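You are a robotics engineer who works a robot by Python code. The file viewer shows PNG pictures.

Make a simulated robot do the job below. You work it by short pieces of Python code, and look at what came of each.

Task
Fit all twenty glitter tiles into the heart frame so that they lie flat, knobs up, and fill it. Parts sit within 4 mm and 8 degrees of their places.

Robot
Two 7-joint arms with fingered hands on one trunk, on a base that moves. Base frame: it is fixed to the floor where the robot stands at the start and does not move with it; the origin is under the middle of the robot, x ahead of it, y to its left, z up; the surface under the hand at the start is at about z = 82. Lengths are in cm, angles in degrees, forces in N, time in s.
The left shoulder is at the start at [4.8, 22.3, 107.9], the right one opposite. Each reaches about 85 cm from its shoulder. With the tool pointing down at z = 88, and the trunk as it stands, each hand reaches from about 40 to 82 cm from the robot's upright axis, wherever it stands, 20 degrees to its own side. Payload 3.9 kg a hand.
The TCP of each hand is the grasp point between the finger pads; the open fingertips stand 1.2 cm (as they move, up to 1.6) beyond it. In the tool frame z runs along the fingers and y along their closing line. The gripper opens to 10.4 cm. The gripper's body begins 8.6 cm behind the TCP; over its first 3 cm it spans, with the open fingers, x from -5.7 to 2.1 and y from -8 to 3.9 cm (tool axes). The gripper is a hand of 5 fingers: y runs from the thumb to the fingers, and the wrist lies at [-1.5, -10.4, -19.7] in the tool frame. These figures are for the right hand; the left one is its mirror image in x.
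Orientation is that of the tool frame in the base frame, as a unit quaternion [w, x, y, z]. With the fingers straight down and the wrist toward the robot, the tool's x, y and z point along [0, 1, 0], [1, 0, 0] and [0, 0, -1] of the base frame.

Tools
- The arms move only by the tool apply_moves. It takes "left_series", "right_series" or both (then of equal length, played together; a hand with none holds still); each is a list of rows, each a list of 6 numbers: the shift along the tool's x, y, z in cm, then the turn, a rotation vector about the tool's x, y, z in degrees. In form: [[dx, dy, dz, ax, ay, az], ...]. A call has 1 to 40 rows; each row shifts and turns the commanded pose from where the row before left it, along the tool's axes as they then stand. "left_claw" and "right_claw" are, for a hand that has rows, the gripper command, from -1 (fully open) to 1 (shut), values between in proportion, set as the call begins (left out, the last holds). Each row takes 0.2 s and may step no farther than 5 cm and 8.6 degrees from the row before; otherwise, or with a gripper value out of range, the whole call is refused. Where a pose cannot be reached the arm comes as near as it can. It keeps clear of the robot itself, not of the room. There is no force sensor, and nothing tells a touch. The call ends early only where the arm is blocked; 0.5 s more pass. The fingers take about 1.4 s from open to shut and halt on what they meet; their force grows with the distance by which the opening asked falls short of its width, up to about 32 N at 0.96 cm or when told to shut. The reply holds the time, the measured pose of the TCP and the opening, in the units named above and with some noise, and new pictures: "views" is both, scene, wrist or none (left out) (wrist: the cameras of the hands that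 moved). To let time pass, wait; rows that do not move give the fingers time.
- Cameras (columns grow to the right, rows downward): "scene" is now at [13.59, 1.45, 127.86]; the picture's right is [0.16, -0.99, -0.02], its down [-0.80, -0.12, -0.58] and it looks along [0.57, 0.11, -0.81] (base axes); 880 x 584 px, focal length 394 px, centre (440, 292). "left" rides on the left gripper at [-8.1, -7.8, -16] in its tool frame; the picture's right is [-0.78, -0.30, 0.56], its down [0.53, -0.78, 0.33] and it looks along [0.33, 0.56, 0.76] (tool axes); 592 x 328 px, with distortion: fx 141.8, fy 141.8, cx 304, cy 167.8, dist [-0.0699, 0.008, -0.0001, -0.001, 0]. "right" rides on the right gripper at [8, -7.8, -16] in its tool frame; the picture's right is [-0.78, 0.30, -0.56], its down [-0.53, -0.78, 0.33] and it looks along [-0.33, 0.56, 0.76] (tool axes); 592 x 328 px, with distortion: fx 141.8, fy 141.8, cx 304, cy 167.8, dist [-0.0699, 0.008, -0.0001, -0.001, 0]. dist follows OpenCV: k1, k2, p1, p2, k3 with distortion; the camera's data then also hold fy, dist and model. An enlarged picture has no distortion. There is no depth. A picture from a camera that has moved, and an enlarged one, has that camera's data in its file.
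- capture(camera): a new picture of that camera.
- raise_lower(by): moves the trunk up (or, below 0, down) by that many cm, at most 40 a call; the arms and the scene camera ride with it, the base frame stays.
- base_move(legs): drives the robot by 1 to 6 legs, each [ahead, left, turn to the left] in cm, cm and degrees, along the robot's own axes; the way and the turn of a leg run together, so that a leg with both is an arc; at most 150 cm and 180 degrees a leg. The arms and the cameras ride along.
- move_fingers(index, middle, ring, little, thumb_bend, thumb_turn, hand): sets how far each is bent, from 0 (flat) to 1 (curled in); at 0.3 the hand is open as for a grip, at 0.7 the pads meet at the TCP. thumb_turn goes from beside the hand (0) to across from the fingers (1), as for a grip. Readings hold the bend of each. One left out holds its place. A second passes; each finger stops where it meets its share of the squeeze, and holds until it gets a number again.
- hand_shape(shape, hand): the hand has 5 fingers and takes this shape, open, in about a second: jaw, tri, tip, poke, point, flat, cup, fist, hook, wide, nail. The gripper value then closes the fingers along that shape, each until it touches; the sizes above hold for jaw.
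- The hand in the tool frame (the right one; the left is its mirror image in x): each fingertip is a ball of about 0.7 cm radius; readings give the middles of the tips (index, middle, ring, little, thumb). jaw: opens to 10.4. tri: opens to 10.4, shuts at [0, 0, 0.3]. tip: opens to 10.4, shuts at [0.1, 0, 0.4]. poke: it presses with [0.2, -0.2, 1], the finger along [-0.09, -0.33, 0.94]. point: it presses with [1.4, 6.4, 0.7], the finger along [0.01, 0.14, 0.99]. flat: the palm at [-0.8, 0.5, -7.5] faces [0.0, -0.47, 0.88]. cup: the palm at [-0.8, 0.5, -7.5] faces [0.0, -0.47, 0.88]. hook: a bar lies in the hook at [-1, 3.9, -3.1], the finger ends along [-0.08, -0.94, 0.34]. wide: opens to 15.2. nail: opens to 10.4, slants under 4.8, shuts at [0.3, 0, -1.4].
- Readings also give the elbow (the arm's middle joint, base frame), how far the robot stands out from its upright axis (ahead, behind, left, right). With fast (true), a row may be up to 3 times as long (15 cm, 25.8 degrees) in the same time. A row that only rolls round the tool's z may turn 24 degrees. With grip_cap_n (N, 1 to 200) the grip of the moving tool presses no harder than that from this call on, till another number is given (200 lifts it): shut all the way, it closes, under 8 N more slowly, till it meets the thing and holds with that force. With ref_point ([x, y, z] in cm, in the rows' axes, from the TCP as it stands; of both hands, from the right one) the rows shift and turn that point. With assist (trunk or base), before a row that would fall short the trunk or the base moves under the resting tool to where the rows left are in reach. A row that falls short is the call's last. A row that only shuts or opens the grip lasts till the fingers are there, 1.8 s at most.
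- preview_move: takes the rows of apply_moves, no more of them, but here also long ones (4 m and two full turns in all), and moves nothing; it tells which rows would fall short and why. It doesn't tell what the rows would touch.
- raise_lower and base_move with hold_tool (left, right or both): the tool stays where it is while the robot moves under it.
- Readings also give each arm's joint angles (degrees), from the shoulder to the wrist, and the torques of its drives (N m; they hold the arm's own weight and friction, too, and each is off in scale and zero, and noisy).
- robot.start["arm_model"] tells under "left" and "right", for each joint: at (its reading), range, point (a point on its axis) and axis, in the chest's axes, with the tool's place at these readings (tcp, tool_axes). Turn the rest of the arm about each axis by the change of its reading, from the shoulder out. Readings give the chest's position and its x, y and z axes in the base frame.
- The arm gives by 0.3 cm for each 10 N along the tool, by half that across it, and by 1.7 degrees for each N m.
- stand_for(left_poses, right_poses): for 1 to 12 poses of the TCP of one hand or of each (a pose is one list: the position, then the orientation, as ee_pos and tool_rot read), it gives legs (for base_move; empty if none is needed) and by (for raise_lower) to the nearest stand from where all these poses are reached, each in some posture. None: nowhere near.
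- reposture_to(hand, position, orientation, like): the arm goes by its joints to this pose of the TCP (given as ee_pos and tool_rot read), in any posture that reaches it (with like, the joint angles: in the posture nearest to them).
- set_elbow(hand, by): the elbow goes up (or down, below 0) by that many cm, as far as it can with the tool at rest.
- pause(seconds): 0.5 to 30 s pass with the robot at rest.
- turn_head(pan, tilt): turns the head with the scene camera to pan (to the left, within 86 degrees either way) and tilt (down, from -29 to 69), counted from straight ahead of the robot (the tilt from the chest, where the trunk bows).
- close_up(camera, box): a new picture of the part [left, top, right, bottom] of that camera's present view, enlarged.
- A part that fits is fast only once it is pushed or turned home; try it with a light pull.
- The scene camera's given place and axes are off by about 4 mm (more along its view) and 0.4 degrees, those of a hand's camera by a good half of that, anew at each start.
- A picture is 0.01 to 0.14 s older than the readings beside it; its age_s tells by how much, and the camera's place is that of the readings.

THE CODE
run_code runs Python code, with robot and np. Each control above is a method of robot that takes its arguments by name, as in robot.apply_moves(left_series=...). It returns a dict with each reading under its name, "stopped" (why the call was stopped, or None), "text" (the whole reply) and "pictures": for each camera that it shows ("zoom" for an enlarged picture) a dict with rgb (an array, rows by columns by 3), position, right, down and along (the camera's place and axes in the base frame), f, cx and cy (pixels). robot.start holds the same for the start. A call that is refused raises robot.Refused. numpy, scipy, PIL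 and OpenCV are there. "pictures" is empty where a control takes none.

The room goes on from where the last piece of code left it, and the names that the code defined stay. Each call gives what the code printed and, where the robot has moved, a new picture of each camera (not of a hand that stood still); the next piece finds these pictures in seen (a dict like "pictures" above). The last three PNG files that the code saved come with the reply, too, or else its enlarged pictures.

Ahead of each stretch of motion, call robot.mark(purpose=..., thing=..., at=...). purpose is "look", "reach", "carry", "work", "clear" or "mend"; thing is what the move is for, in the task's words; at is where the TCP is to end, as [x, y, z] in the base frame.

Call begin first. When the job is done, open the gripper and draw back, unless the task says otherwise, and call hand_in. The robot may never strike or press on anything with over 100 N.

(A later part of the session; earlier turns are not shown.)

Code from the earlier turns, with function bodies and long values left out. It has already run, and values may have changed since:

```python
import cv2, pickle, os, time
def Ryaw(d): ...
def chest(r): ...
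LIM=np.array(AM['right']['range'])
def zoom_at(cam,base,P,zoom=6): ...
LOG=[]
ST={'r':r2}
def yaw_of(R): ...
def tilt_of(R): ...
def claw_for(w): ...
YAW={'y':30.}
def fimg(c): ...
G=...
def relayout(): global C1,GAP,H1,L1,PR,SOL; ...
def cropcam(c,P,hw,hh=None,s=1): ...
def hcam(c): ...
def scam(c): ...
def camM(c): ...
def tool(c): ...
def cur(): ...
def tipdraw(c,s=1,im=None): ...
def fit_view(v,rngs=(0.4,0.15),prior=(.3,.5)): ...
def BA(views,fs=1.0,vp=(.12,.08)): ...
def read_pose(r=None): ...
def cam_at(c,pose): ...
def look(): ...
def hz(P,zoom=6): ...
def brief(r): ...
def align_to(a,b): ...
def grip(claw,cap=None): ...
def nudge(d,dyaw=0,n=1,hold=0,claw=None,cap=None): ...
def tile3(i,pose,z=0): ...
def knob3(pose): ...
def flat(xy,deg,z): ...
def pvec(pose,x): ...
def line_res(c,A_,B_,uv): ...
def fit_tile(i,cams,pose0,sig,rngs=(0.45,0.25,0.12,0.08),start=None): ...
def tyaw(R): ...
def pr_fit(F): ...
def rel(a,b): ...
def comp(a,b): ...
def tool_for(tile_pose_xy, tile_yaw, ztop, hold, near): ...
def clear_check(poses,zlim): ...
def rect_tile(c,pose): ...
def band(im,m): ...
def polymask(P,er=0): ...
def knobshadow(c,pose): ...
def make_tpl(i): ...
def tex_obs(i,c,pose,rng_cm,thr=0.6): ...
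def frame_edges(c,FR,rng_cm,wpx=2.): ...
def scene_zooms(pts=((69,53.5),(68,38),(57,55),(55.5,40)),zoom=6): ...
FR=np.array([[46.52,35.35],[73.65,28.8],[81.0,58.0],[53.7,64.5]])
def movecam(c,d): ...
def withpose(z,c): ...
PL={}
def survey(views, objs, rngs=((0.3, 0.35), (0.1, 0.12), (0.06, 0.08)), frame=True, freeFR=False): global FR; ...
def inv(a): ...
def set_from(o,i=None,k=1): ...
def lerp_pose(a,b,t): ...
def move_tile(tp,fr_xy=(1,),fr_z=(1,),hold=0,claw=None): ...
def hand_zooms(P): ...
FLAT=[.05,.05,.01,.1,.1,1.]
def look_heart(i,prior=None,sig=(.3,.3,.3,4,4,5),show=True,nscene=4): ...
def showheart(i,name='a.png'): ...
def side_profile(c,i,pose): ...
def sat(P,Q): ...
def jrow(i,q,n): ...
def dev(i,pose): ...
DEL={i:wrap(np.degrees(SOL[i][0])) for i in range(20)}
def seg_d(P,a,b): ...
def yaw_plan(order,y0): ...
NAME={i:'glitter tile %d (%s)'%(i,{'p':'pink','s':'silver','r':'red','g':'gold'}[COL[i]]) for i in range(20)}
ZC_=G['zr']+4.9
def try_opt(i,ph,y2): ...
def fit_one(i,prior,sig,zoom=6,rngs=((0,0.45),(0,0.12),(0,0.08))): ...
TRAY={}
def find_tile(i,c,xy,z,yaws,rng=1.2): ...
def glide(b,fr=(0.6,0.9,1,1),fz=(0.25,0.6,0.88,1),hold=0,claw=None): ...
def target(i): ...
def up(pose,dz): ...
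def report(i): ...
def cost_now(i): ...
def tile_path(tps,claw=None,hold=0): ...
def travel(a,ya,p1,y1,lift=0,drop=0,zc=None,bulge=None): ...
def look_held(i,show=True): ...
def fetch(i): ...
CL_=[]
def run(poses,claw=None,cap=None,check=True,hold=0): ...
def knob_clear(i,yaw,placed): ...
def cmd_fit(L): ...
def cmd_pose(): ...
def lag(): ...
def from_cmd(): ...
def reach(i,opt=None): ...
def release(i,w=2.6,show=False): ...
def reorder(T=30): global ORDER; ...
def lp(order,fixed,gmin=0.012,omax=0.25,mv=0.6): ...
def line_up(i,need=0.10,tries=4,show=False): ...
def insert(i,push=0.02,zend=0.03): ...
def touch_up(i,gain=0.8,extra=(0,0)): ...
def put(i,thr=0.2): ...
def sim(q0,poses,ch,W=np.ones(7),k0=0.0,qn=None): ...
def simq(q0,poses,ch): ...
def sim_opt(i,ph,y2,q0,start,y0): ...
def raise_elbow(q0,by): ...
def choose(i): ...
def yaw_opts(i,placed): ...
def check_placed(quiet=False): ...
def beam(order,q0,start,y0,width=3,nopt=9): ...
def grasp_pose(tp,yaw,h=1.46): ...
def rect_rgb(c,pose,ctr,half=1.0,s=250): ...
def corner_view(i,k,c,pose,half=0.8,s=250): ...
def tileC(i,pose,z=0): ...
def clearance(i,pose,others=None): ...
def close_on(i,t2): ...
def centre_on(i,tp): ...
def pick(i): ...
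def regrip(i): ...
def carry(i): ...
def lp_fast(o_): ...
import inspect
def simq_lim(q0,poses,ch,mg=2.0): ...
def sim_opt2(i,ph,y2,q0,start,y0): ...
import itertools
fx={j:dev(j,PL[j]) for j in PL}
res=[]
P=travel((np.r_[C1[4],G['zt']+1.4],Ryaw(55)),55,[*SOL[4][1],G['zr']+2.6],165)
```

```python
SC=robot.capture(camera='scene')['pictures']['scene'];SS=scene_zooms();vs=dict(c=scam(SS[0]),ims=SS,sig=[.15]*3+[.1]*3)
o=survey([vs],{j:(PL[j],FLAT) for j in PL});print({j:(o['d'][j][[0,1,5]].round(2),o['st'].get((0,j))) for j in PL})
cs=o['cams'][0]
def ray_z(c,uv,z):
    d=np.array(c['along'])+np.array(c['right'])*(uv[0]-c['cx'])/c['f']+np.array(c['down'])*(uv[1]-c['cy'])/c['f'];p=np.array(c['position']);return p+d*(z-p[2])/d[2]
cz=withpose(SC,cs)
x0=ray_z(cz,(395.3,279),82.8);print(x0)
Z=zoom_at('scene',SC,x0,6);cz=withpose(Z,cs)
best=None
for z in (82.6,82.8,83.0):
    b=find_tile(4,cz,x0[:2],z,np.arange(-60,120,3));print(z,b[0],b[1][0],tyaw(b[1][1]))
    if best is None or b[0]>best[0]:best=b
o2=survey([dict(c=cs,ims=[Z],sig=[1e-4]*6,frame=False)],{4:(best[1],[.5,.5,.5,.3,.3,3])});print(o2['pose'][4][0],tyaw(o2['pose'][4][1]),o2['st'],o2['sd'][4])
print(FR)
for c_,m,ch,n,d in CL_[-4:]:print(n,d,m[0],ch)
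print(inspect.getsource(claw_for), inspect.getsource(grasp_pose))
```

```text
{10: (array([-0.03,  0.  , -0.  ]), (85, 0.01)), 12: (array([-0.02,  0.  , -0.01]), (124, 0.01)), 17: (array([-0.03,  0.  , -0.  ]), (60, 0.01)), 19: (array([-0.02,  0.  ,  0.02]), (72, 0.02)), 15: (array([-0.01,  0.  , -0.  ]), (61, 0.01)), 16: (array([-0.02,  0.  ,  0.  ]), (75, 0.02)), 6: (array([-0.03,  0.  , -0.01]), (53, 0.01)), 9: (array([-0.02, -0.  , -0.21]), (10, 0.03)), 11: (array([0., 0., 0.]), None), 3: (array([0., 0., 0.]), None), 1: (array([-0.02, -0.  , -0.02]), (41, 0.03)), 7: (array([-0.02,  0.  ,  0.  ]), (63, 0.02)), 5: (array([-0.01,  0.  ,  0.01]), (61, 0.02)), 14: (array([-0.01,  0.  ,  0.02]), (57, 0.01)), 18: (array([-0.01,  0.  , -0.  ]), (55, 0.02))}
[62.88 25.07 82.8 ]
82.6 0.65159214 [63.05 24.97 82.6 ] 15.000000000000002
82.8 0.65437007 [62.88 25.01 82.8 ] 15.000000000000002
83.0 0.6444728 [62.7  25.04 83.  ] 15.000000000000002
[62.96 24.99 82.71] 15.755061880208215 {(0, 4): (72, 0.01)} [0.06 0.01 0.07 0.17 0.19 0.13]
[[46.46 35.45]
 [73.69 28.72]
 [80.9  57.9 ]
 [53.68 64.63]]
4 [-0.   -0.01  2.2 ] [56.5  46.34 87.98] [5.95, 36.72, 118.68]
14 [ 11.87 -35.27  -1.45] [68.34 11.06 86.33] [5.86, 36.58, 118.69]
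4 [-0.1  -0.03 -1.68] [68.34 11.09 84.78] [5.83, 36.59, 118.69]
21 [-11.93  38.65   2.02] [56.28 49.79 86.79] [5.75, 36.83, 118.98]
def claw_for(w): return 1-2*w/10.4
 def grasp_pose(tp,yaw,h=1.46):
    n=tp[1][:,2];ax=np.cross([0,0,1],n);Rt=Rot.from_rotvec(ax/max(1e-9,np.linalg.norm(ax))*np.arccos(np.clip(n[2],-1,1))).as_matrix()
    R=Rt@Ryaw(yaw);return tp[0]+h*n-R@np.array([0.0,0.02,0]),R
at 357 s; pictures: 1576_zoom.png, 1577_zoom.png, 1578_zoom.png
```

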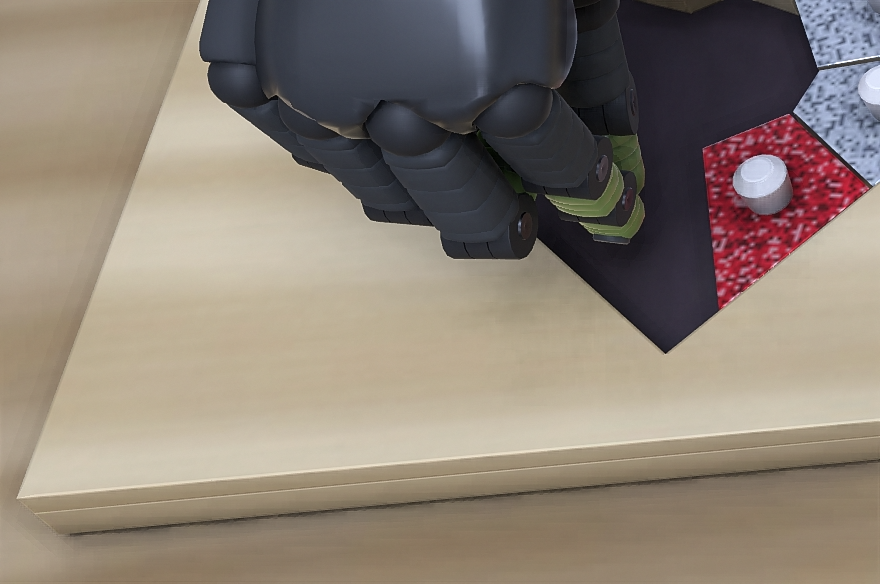

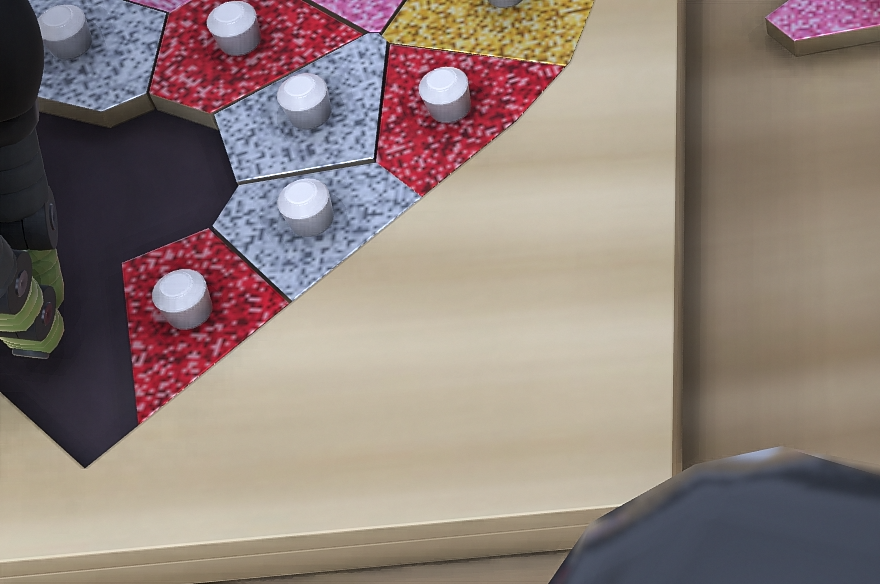

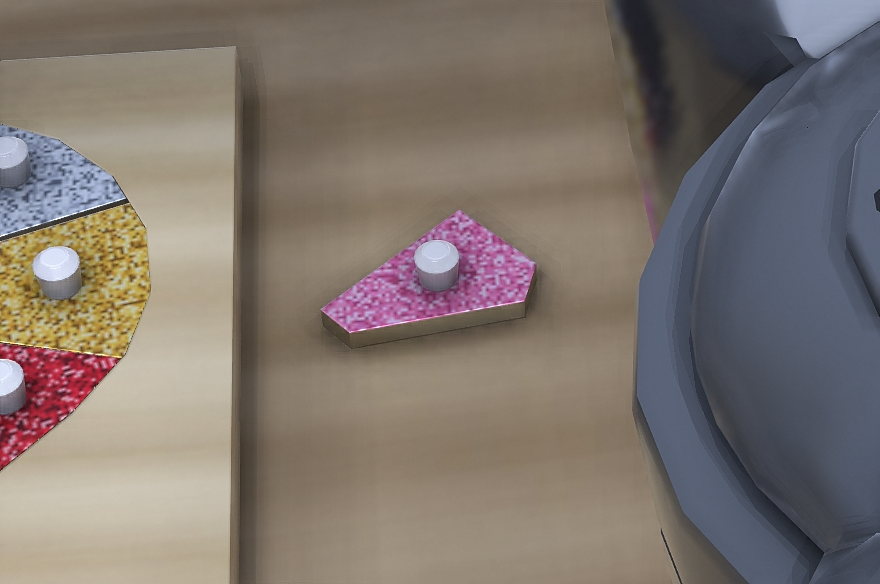

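```python
T4=o2['pose'][4]
for e in LOG:
    r=e[1]
    if r.get('right_grip_width',9)<1.8:
        t=np.array(r['right_fingertips']);print(r['t'],'w',r['right_grip_width'],'bend',r['right_bend'][0],r['right_bend'][4:],'idx',t[0],'th',t[4],'p',e[2][0].round(1),'yaw %.0f'%yaw_of(e[2][1]))
import os,glob
print(os.getcwd(),len(glob.glob('*.png')),sorted(glob.glob('*.png'))[-10:])
print(LOG[-1][1]['text'][:200])
```

```text
21.0 w 1.49 bend 0.63 [0.64, 1.0] idx [-0.05  1.56  0.38] th [-0.01 -1.67  0.43] p [56.5 -3.4 84.8] yaw -20
22.0 w 1.04 bend 0.67 [0.66, 1.0] idx [0.07 1.06 0.46] th [-0.05 -1.36  0.25] p [56.6 -3.4 84.8] yaw -20
23.4 w 1.08 bend 0.66 [0.66, 1.0] idx [0.07 1.06 0.46] th [ 0.   -1.15  0.33] p [56.6 -3.6 88.2] yaw -20
27.5 w 1.04 bend 0.66 [0.66, 1.0] idx [0.07 1.06 0.46] th [ 0.05 -1.16  0.32] p [70.  37.  86.7] yaw 68
28.8 w 1.02 bend 0.66 [0.67, 1.0] idx [0.07 1.06 0.46] th [ 0.05 -1.16  0.32] p [70.1 36.7 85.8] yaw 70
29.5 w 1.02 bend 0.66 [0.67, 1.0] idx [0.07 1.06 0.46] th [ 0.05 -1.16  0.32] p [70.1 36.6 85.7] yaw 69
30.0 w 1.02 bend 0.66 [0.67, 1.0] idx [0.07 1.06 0.46] th [ 0.05 -1.16  0.32] p [70.1 36.6 85.7] yaw 69
30.8 w 0.96 bend 0.66 [0.67, 1.0] idx [0.07 1.06 0.46] th [ 0.05 -1.16  0.32] p [70.1 36.5 85.6] yaw 69
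45.2 w 0.89 bend 0.66 [0.66, 1.0] idx [0.07 1.09 0.41] th [ 0.02 -1.29  0.32] p [68.5 35.2 86.4] yaw 25
46.8 w 0.88 bend 0.66 [0.66, 1.0] idx [0.07 1.09 0.41] th [ 0.02 -1.29  0.32] p [70.  36.7 86.9] yaw 17
48.0 w 0.88 bend 0.66 [0.66, 1.0] idx [0.07 1.09 0.41] th [ 0.02 -1.29  0.32] p [70.2 36.5 85.7] yaw 18
59.8 w 0.69 bend 0.67 [0.65, 1.0] idx [0.12 0.88 0.36] th [ 0.  -1.4  0.3] p [52.2 15.  84.9] yaw 145
63.6 w 0.69 bend 0.65 [0.65, 1.0] idx [0.07 1.04 0.59] th [ 0.03 -1.4   0.31] p [64.9 36.  87. ] yaw 161
64.4 w 0.69 bend 0.65 [0.65, 1.0] idx [0.07 1.04 0.59] th [ 0.03 -1.4   0.31] p [64.9 36.4 86.6] yaw 164
66.1 w 0.69 bend 0.66 [0.65, 1.0] idx [0.07 1.04 0.59] th [ 0.03 -1.4   0.31] p [64.8 36.  85.8] yaw 165
76.3 w 0.91 bend 0.66 [0.66, 1.0] idx [0.11 1.13 0.35] th [ 0.05 -1.22  0.33] p [41.7  8.3 84.8] yaw 115
81.1 w 0.85 bend 0.66 [0.67, 1.0] idx [0.11 1.13 0.35] th [ 0.05 -1.22  0.33] p [71.6 41.6 87.1] yaw 64
94.7 w 0.96 bend 0.67 [0.66, 1.0] idx [0.11 1.07 0.44] th [ 0.   -1.32  0.3 ] p [37.7 -7.5 84.9] yaw 110
113.1 w 1.4 bend 0.67 [0.66, 1.0] idx [0.11 1.08 0.3 ] th [ 0.05 -1.21  0.21] p [46.  -9.7 84.7] yaw -50
116.2 w 1.04 bend 0.67 [0.65, 1.0] idx [0.08 0.98 0.41] th [ 0.02 -1.39  0.28] p [46.4 -9.4 84.9] yaw -50
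135.9 w 0.99 bend 0.67 [0.65, 1.0] idx [0.11 1.1  0.31] th [ 0.03 -1.41  0.29] p [43.5 16.7 84.9] yaw 110
154.8 w 1.22 bend 0.67 [0.65, 1.0] idx [0.03 0.99 0.37] th [-0.03 -1.33  0.24] p [64.8 -5.6 84.8] yaw -115
175.0 w 0.87 bend 0.66 [0.66, 1.0] idx [0.19 1.06 0.31] th [ 0.06 -1.2   0.31] p [58.5  4.6 84.9] yaw 150
194.5 w 0.78 bend 0.66 [0.66, 1.0] idx [0.   1.   0.36] th [-0.01 -1.31  0.3 ] p [ 54.9 -11.5  84.7] yaw -5
218.5 w 0.93 bend 0.66 [0.67, 1.0] idx [0.07 1.19 0.47] th [ 0.08 -1.18  0.35] p [ 73.2 -16.1  84.9] yaw -100
242.6 w 0.95 bend 0.67 [0.66, 1.0] idx [0.11 1.01 0.36] th [ 0.03 -1.28  0.37] p [75.5  0.8 84.8] yaw -90
263.4 w 0.79 bend 0.67 [0.64, 1.0] idx [0.12 0.99 0.47] th [ 0.02 -1.55  0.27] p [ 63.2 -13.6  85. ] yaw 25
289.0 w 0.0 bend 0.64 [0.68, 1.0] idx [0.18 0.9  0.49] th [ 0.04 -1.4   0.42] p [66.9  2.8 85. ] yaw 120
292.1 w 1.21 bend 0.66 [0.64, 1.0] idx [0.06 1.09 0.39] th [ 0.03 -1.25  0.29] p [67.2  2.8 84.8] yaw 120
309.5 w 0.86 bend 0.67 [0.63, 1.0] idx [0.14 0.93 0.49] th [-0.05 -1.59  0.28] p [48.  -1.4 84.8] yaw 60
329.2 w 0.44 bend 0.66 [0.66, 1.0] idx [0.15 0.88 0.52] th [-0.06 -1.72  0.46] p [39.7  0.6 84.9] yaw -115
332.5 w 0.64 bend 0.65 [0.67, 1.0] idx [0.11 1.18 0.46] th [-0.04 -1.45  0.35] p [39.9  0.7 84.8] yaw -115
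351.1 w 0.93 bend 0.67 [0.64, 1.0] idx [0.01 0.95 0.45] th [-0.02 -1.52  0.31] p [68.2 11.  84.7] yaw 55
/workdir/runs/start0 3 ['a.png', 'b.png', 'c.png']
t: 351.1
left_ee_pos: [7.29, 88.43, 117.01]
left_tool_rot: [0.001, 0.332, 0.943, 0.002]
left_grip_width: 10.37
left_shape: jaw
left_bend: [0.3, 0.3, 0.3, 0.3, 0.3, 0.97]
left_fingertips: [[-0.62, 5.78
at 357 s; pictures: none, as the robot has not moved
```

```python
D4=DEL[4]-tyaw(T4[1]);print(D4,DEL[4],np.degrees(SOL[4][0]))
q0=np.array(ST['r']['right_joint angles'],float)
def sim_free(i,tp,ph,y2):
    a=travel(cur(),YAW['y'],tp[0]+[0,0,3.2],ph);g=(tp[0]+[0,0,1.45],Ryaw(ph))
    b=travel(g,ph,[*SOL[i][1],G['zr']+2.65],y2);e=(np.r_[SOL[i][1],G['zr']+1.45],Ryaw(y2));e2=up(e,2.4)
    Q,E=simq(q0,a+b+[e,e2],chest(ST['r']))
    m=np.minimum(Q-LIM[:,0],LIM[:,1]-Q);m[:,3]=np.minimum(Q[:,3]-15,2.5*(144-Q[:,3]))
    return dict(m=m.min(),j=m.min(0).argmin()+1,ez=E[:,2].min(),q=Q[-1],E=E[-1],end=e2,n=len(a)+len(b),qp=Q[len(a)-1])
for ph in range(20,130,10):
    s=sim_free(4,T4,ph,ph+D4)
    PL[4]=flat(SOL[4][1],np.degrees(SOL[4][0]),G['zr'])
    b=beam([8,0],s['q'],s['end'],ph+D4,2,8);del PL[4]
    print(ph,round(ph+D4),'m %.0f j%d ez %.0f n %d'%(s['m'],s['j'],s['ez'],s['n']),s['qp'].round(),s['q'].round(),round(knob_clear(4,ph+D4,list(PL)),2),round(b[0]),[tuple(int(v) for v in t[:5]) for t in b[4]])
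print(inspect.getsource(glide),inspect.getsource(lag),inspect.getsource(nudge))
```

```text
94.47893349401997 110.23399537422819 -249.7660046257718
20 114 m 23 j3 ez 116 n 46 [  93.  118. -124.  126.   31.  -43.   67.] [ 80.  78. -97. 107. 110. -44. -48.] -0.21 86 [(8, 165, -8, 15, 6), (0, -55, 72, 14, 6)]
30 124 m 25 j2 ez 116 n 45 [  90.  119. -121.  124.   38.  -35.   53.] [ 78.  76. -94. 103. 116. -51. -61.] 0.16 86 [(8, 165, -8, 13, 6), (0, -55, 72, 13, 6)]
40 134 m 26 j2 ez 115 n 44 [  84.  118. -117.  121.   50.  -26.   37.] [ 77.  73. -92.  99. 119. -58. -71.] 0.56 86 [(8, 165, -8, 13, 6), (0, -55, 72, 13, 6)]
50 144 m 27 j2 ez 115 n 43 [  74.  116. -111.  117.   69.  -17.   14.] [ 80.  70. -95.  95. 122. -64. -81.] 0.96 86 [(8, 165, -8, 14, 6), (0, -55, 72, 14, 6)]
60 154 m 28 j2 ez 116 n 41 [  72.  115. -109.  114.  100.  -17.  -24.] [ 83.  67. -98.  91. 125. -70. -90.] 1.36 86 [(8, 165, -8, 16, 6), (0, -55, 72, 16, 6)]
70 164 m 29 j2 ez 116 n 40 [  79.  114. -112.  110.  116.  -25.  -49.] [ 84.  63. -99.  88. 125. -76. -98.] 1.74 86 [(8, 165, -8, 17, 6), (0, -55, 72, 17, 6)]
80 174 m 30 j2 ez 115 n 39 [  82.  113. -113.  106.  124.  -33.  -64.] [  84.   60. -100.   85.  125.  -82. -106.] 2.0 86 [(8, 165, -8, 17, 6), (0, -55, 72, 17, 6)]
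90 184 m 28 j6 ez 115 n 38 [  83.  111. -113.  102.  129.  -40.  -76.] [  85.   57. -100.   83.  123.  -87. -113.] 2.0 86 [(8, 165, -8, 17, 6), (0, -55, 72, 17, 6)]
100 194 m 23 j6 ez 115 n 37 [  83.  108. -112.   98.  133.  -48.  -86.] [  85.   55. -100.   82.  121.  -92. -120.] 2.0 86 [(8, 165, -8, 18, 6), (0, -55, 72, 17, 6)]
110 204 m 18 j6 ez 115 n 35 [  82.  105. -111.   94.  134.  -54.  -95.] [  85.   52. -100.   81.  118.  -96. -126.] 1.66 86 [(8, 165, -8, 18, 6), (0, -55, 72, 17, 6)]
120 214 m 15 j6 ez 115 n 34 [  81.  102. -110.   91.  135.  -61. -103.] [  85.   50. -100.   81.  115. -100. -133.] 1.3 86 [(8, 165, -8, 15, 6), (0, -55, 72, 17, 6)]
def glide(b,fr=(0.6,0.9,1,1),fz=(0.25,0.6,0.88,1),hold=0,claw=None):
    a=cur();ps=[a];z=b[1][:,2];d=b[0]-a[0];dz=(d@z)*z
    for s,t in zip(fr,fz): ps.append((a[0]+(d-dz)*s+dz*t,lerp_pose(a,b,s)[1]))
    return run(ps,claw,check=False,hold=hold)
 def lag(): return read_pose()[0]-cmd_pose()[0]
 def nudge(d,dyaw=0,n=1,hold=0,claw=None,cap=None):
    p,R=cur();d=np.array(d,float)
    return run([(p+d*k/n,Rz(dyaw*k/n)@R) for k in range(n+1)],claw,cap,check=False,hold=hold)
at 357 s; pictures: none, as the robot has not moved
```

```python
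ST['ph'],ST['y2']=80,80+D4
robot.mark(purpose='mend',thing=NAME[4],at=[*map(float,T4[0][:2]),float(T4[0][2]+1.45)])
run(travel(cmd_pose(),YAW['y'],T4[0]+[0,0,3.2],80),claw=claw_for(2.4));YAW['y']=80
tp,st=fit_one(4,flat(T4[0][:2],tyaw(T4[1]),T4[0][2]),[.2,.2,.1,.3,.3,1]);TRAY[4]=tp;print(tp[0],tyaw(tp[1]),st)
check_placed()
tp=flat(tp[0][:2],tyaw(tp[1]),tp[0][2]);g=grasp_pose(tp,80,1.42)
glide((g[0]+0.6*lag(),g[1]));t2=centre_on(4,tp);print('open tips',ST['r']['right_fingertips'][0],ST['r']['right_fingertips'][4],ST['r']['right_bend'])
close_on(4,t2);print(ST['r']['right_bend'])
for k in range(3):
    time.sleep(0.4);t3,st=fit_one(4,ST['tile'],[.2,.2,.05,3,3,6]);print(rel(cur(),t3)[0],tyaw(t3[1]),tilt_of(t3[1]),st)
```

```text
t 361.8  p [63.13 25.06 85.98] yaw 80.4 miss [0.17 0.07 0.07] w 2.47 elb z 119 q [  82  115 -109  107  122  -37  -61]
[62.92 24.92 82.78] 16.019520000815053 (58, 0.01)
   placed (mm,mm,deg): {10: (0.9, -0.0, -0.1), 12: (-0.4, -0.4, -0.2), 17: (0.4, -0.6, 0.3), 19: (1.2, -0.8, 0.0), 15: (0.5, -0.6, 0.3), 16: (0.2, -0.8, -0.0), 6: (-0.3, -1.3, -0.5), 9: (1.1, -1.6, -0.1), 11: (1.0, 0.2, -0.1), 3: (2.0, 0.6, -0.6), 1: (1.2, -0.3, -0.2), 7: (1.1, -0.4, -0.2), 5: (1.2, -0.8, 0.7), 14: (0.6, -1.6, -0.1), 18: (0.7, -1.5, 0.4)}
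t 362.9  p [62.77 24.98 84.25] yaw 79.6 miss [-0.24  0.04  0.01] w 2.47 elb z 119 q [  83  114 -112  106  123  -34  -62]
   knob in the open pinch [0.06 0.08 1.45] (42, 0.02)
open tips [0.0, 1.89, 0.42] [0.01, -2.07, 0.21] [0.61, 0.93, 0.95, 0.96, 0.61, 1.0]
t 364.5  p [62.77 24.97 84.24] yaw 79.56 tilt [-0.13 -0.22] w 1.22 elb [ 42.  -2. 119.] q [  83  114 -112  106  123  -34  -62]
   tips [0.08, 1.02, 0.41] [-0.02, -1.37, 0.31]
   held [0.05 0.06 1.42] turned 15.8 tilt [-0.02  0.14] (44, 0.03) tips apart 2.39
[0.67, 0.96, 0.98, 1.0, 0.65, 1.0]
[0.06 0.04 1.39] 15.854827126058817 [0.11 0.15] (44, 0.03)
[0.06 0.04 1.39] 15.850512115695476 [0.13 0.15] (44, 0.03)
[0.06 0.04 1.39] 15.852904153049765 [0.13 0.15] (44, 0.03)
at 364 s; pictures: scene, right, 1594_zoom.png, 1595_zoom.png, 1596_zoom.png
```

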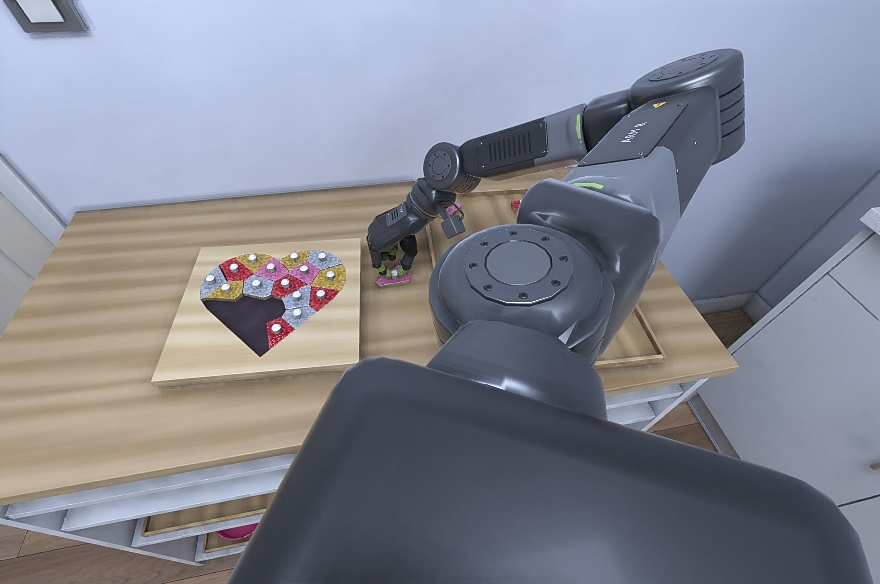

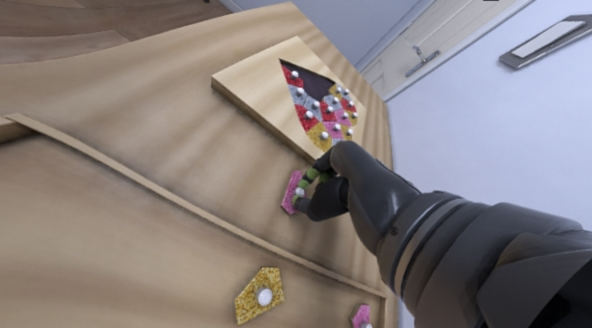

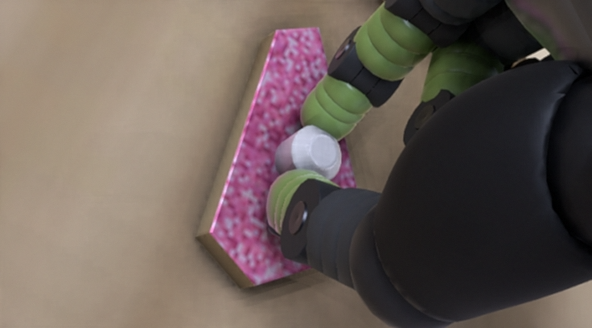

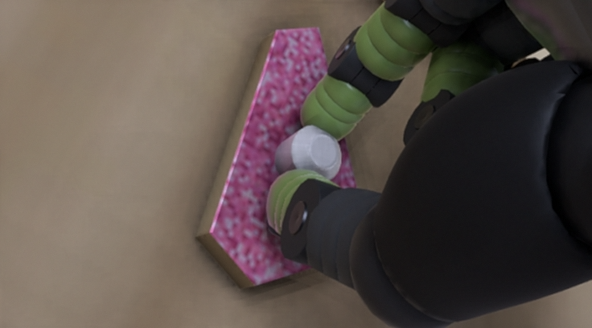

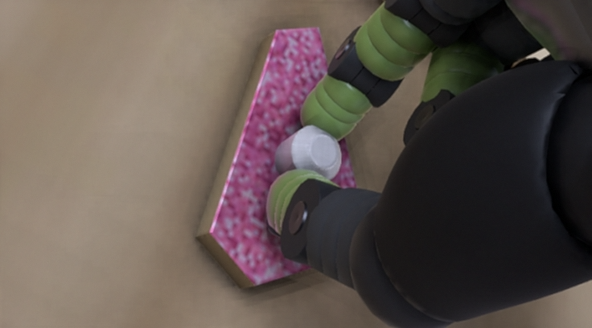

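```python
ST['hold']=rel(cur(),t3);ST['tile']=t3
carry(4);print('loss',put(4))
```

```text
target mm/deg [-0.   -0.89 -0.  ] entry offset [2.47 0.8 ] clearance 1.7 plan 0.58 least later 1.3
t 369.4  p [56.38 49.54 87.11] yaw 174.5 miss [-0.18 -0.18  0.24] w 1.03 elb z 116 q [  84   60 -100   85  125  -81 -107]
   tile 4 off place mm [ 2.1  -1.51] z 1.42 yaw -0.25 tilt [-1.29 -0.22] hold [0.07 0.01 1.39] n (40, 0.03) (45, 0.03) vis-read [ 0.24  0.17 -0.05]
   clearance mm {-1: 1.8, 18: 0.9} bottom 0.53
t 370.0  p [56.53 49.68 86.79] yaw 174.5 miss [-0.09 -0.11  0.11] w 1.03 elb z 116 q [  83   59 -100   83  126  -82 -108]
   tile 4 off place mm [ 2.48 -1.17] z 1.04 yaw -0.32 tilt [-0.1  -0.03] hold [0.07 0.01 1.38] n (42, 0.03) (45, 0.03) vis-read [ 0.15  0.07 -0.13]
   clearance mm {-1: 2.1, 18: 1.1} bottom 0.23
t 371.3  p [56.26 49.65 85.76] yaw 174.9 miss [-0.16 -0.12  0.1 ] w 1.02 elb z 115 q [  82   59 -100   82  126  -81 -109]
   tile 4 off place mm [-0.09  0.09] z 0.01 yaw 0.38 tilt [0.05 0.07] hold [0.07 0.   1.39] n (40, 0.03) (45, 0.03) vis-read [ 0.17  0.23 -0.11]
   clearance mm {-1: 0.1, 18: 2.6} bottom -0.79
   from target mm/deg [-0.09  0.98  0.38] plan loss 0.03 least later 1.2
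loss 0.034927727292363486
at 371 s; pictures: scene, right, a.png
```

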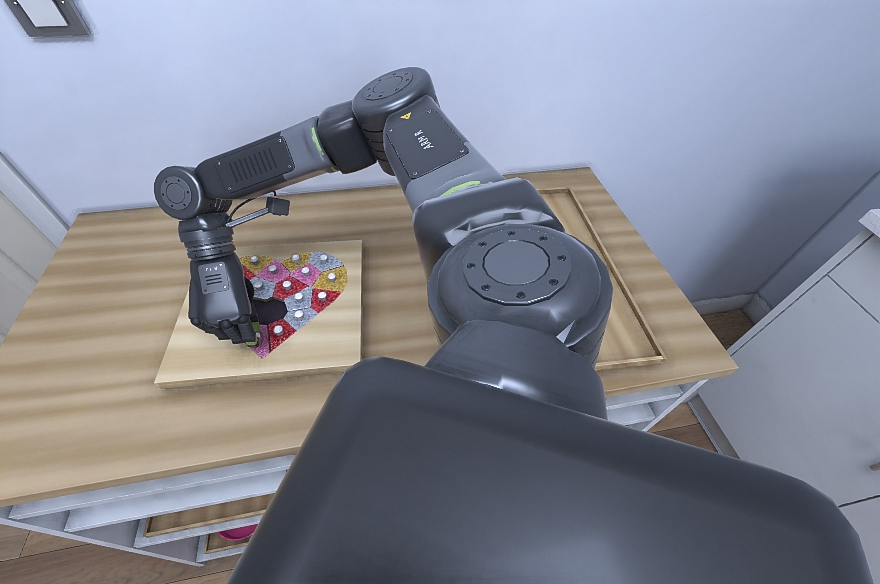

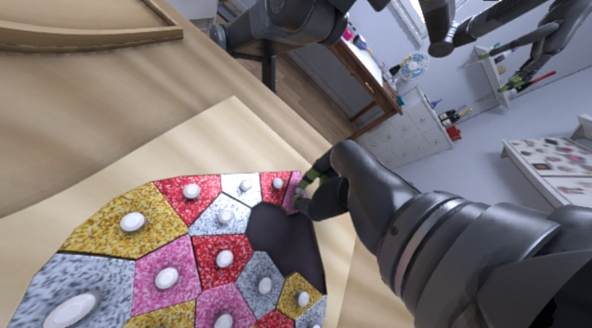

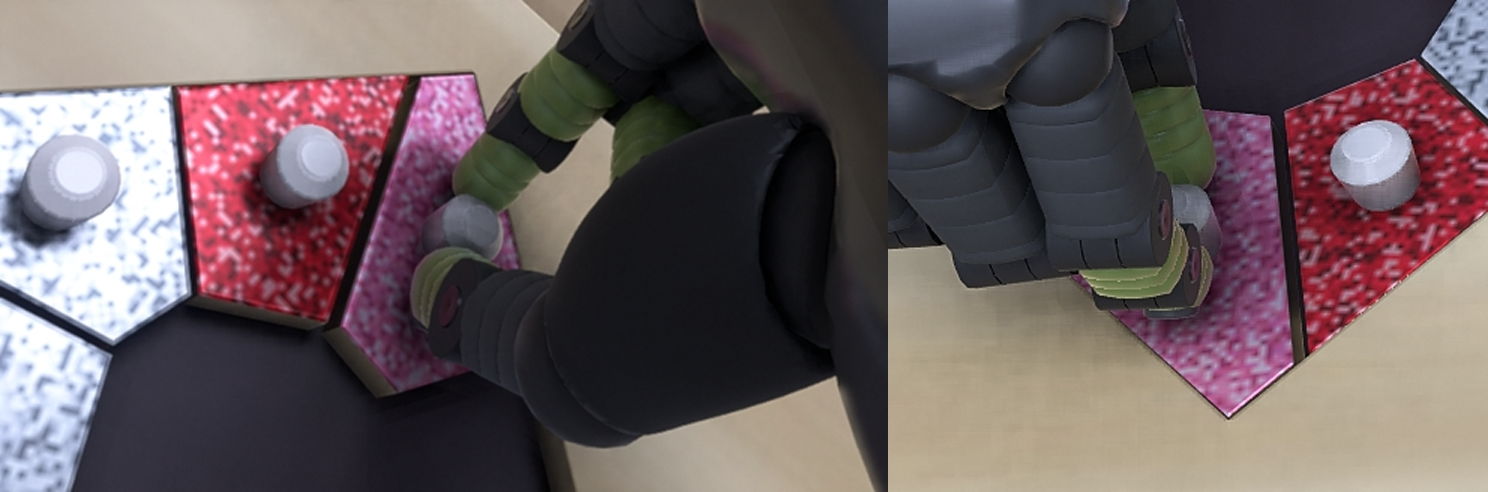

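```python
release(4);print('open tips',ST['r']['right_fingertips'][0],ST['r']['right_fingertips'][4],ST['r']['right_bend'])
def reach(i,opt=None):
    ph,y2=opt or choose(i);ST['ph'],ST['y2']=ph,y2
    robot.mark(purpose='reach',thing=NAME[i],at=[*map(float,C1[i]),float(G['zt']+1.5)])
    run(travel(cmd_pose(),YAW['y'],[*C1[i],G['zt']+3.2],ph),claw=claw_for(2.3));YAW['y']=ph
    print('open tips',ST['r']['right_fingertips'][0],ST['r']['right_fingertips'][4],ST['r']['right_bend'])
    tp,st=fit_one(i,flat(C1[i],0,G['zt']),[.2,.2,.08,.3,.3,1]);TRAY[i]=tp
    print('   in tray: off',10*(tp[0]-np.r_[C1[i],G['zt']]),'mm, yaw %.1f'%tyaw(tp[1]),st)
    if st[0]<14: raise RuntimeError('tile not found')
reach(8);check_placed();pick(8);print(ST['r']['right_bend'])
```

```text
t 373.4  p [56.31 49.63 85.64] yaw 174.8 miss [-0.12 -0.25 -0.19] w 2.86 elb z 115 q [  83   58 -102   82  127  -80 -110]
t 374.7  p [56.27 49.98 88.02] yaw 174.9 miss [-0.04  0.35  0.18] w 2.62 elb z 116 q [  85   60 -101   84  127  -82 -107]
   tile 4 off place mm [0.14 0.16] z 0.01 yaw 0.39 tilt [ 0.07 -0.  ] hold [ 0.14 -0.17  3.68] n (57, 0.03) (60, 0.03) vis-read [ 0.08 -0.01 -0.08]
open tips [0.01, 1.98, 0.36] [0.12, -2.11, 0.27] [0.59, 0.93, 0.95, 0.96, 0.6, 1.0]
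plan (tile, pick, place, margin, joint, elbow min, elbow end, knobs) [(8.0, 165.0, -8.0, 18.0, 6.0, 113.0, 114.0, 1.7), (0.0, -55.0, 72.0, 17.0, 6.0, 114.0, 116.0, 2.0), (13.0, 140.0, 67.0, 15.0, 2.0, 116.0, 117.0, 1.3)]
t 378.7  p [61.01 13.35 86.63] yaw 164.9 miss [0.12 0.11 0.1 ] w 2.36 elb z 119 q [  86  105 -110   85  119  -93 -140]
open tips [0.07, 1.79, 0.37] [0.01, -1.91, 0.26] [0.61, 0.93, 0.95, 0.96, 0.61, 1.0]
   in tray: off [-0.46  0.12  1.87] mm, yaw 0.0 (39, 0.04)
   placed (mm,mm,deg): {10: (1.0, 0.0, -0.1), 12: (-0.3, -0.4, -0.2), 17: (0.5, -0.6, 0.4), 19: (1.2, -0.8, 0.0), 15: (0.5, -0.6, 0.3), 16: (0.3, -0.8, -0.0), 6: (-0.2, -1.3, -0.5), 9: (1.1, -1.6, -0.1), 11: (1.0, 0.2, -0.1), 3: (2.0, 0.6, -0.6), 1: (1.2, -0.3, -0.2), 7: (1.1, -0.4, -0.1), 5: (1.2, -0.8, 0.7), 14: (0.5, -1.7, -0.1), 18: (0.6, -1.5, 0.4), 4: (0.3, 0.2, 0.4)}
t 379.7  p [60.77 13.11 84.82] yaw 164.9 miss [-0.16 -0.2  -0.17] w 2.36 elb z 119 q [  86  104 -112   84  120  -90 -142]
   knob in the open pinch [-0.    0.05  1.45] (34, 0.03)
t 380.9  p [60.79 13.11 84.83] yaw 164.89 tilt [0.02 0.16] w 1.26 elb [ 47.   1. 119.] q [  86  104 -112   84  120  -90 -142]
   tips [0.07, 1.16, 0.39] [-0.01, -1.31, 0.24]
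   held [0.01 0.06 1.45] turned -0.6 tilt [0.46 0.06] (30, 0.03) tips apart 2.47
[0.66, 0.94, 0.96, 0.97, 0.65, 1.0]
at 381 s; pictures: scene, right, 1662_zoom.png, 1665_zoom.png, 1668_zoom.png
```

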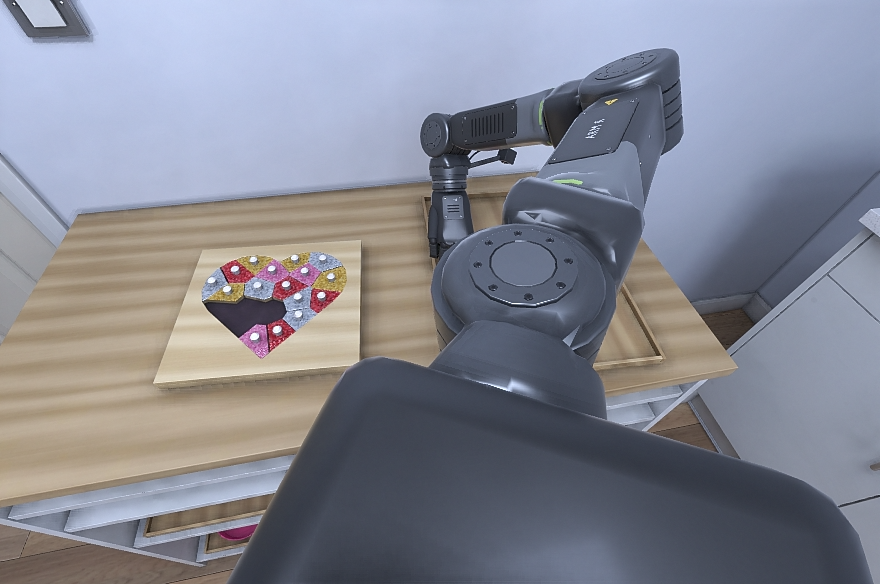

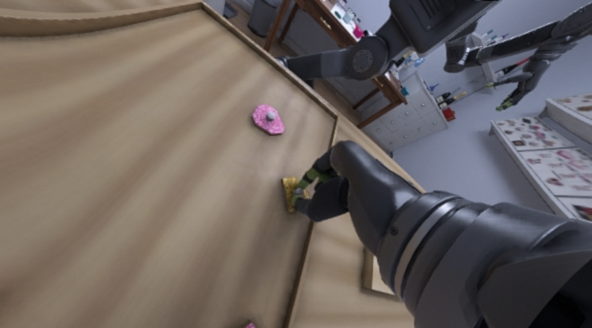

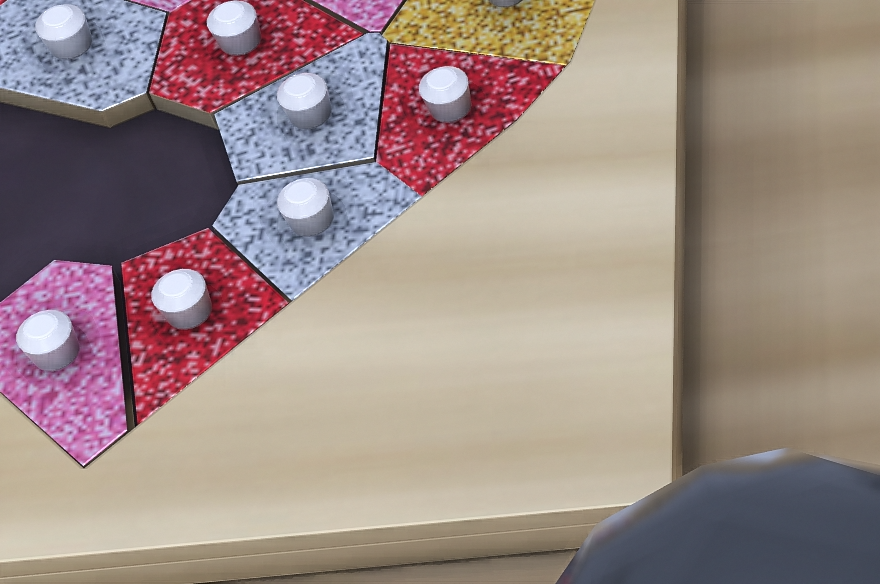

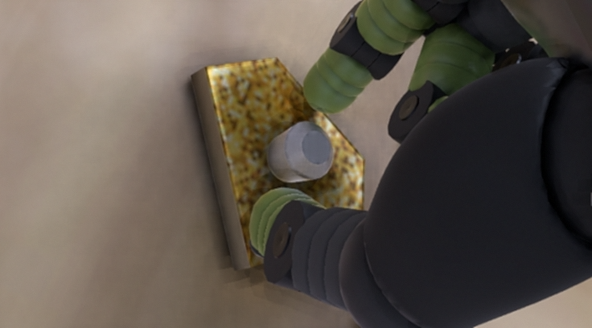

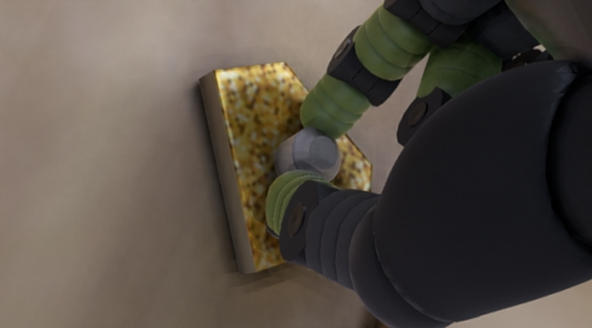

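```python
carry(8);print('loss',put(8))
```

```text
target mm/deg [-0.55  0.04 -0.  ] entry offset [ 2.47 -0.8 ] clearance 1.8 plan 0.55 least later 1.3
t 387.8  p [60.48 51.99 86.85] yaw -6.6 miss [-0.06 -0.05 -0.08] w 0.01 elb z 114 q [ 78  58 -96 115  43 -95 119]
Traceback (most recent call last):
  File "code112", line 1, in <module>
    carry(8);print('loss',put(8))
    ~~~~~^^^
  File "code90", line 8, in carry
    look_held(i,show=False);return report(i)
    ~~~~~~~~~^^^^^^^^^^^^^^
  File "code59", line 41, in look_held
    if st[0]<10: raise RuntimeError('held tile not seen')
                 ^^^^^^^^^^^^^^^^^^^^^^^^^^^^^^^^^^^^^^^^
RuntimeError: held tile not seen
at 388 s; pictures: scene, right, 1673_zoom.png
```

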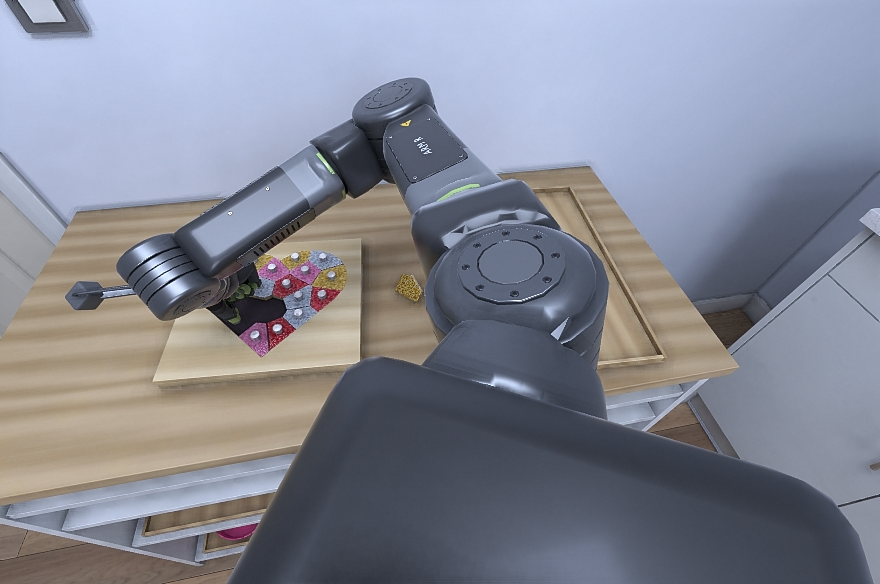

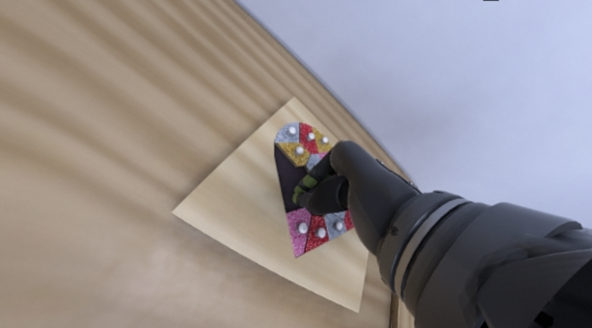

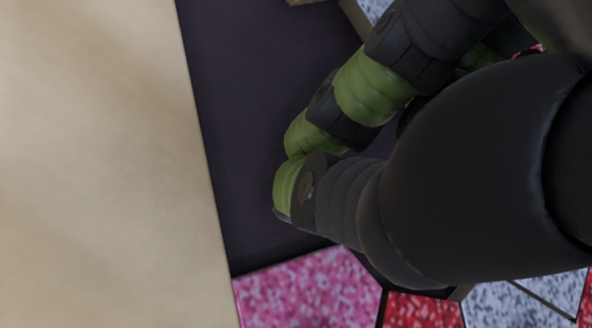

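```python
z=robot.close_up(camera='scene',box=[355,250,465,323])
z2=robot.close_up(camera='scene',box=[400,170,520,250])
print(ST['r']['text'])
P=travel((np.r_[C1[8],G['zt']+1.5],Ryaw(165)),165,[*SOL[8][1],G['zr']+2.6],-7)
for p,R in P: print(p.round(1),round(yaw_of(R)))
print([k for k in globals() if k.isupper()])
```

```text
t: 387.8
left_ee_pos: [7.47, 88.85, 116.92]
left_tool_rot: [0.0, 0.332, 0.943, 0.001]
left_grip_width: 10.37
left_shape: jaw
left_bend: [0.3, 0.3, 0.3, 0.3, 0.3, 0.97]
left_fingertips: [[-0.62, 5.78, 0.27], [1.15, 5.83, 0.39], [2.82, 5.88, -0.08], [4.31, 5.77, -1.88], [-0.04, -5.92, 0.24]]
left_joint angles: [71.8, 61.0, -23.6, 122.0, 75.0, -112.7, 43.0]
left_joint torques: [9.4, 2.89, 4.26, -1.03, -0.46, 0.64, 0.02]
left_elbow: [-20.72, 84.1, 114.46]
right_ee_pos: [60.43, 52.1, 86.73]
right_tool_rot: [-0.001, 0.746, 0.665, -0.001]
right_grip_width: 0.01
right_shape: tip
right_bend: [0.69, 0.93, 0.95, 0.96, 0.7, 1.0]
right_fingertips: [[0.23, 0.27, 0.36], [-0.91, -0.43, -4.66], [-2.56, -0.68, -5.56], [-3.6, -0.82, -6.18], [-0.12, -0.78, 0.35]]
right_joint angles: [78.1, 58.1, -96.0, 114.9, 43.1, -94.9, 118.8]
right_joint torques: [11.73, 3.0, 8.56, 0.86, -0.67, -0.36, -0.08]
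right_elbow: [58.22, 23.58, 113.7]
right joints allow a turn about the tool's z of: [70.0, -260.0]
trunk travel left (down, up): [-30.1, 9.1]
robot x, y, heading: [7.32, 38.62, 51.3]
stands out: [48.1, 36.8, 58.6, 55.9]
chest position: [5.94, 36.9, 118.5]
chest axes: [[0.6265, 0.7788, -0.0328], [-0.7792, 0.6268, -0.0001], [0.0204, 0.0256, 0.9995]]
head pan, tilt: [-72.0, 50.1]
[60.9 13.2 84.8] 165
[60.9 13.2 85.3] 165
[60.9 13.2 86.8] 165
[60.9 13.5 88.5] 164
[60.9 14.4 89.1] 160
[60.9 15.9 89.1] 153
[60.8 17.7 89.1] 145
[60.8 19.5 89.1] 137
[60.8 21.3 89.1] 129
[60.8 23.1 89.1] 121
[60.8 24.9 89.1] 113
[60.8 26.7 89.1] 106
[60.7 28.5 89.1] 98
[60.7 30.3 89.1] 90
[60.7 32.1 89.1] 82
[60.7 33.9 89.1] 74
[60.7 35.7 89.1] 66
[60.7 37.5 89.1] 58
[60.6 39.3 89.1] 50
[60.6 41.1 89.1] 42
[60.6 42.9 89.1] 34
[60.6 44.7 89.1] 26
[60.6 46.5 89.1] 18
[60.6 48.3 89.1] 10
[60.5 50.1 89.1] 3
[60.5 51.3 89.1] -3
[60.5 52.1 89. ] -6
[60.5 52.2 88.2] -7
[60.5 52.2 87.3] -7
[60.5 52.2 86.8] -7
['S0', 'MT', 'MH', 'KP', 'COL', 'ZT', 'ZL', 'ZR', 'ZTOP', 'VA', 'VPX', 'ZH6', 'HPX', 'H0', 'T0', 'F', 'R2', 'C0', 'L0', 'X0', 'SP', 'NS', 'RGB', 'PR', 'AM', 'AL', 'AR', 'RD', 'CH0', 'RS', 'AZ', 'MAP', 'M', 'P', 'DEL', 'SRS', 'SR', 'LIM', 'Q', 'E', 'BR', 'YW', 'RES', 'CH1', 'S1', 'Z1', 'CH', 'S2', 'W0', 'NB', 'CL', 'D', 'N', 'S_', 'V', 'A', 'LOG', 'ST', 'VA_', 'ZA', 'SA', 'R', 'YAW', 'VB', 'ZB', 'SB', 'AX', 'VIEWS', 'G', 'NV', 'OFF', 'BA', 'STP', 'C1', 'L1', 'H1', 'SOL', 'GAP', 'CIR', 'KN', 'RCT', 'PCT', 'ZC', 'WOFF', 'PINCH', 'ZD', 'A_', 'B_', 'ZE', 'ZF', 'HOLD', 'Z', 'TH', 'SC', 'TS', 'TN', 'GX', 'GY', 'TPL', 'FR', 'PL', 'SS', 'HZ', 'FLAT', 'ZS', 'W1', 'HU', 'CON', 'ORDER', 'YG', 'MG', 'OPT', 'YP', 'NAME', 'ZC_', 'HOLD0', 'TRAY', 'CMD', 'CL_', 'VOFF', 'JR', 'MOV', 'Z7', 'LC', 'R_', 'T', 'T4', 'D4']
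at 391 s; pictures: 1675_zoom.png, 1676_zoom.png
```

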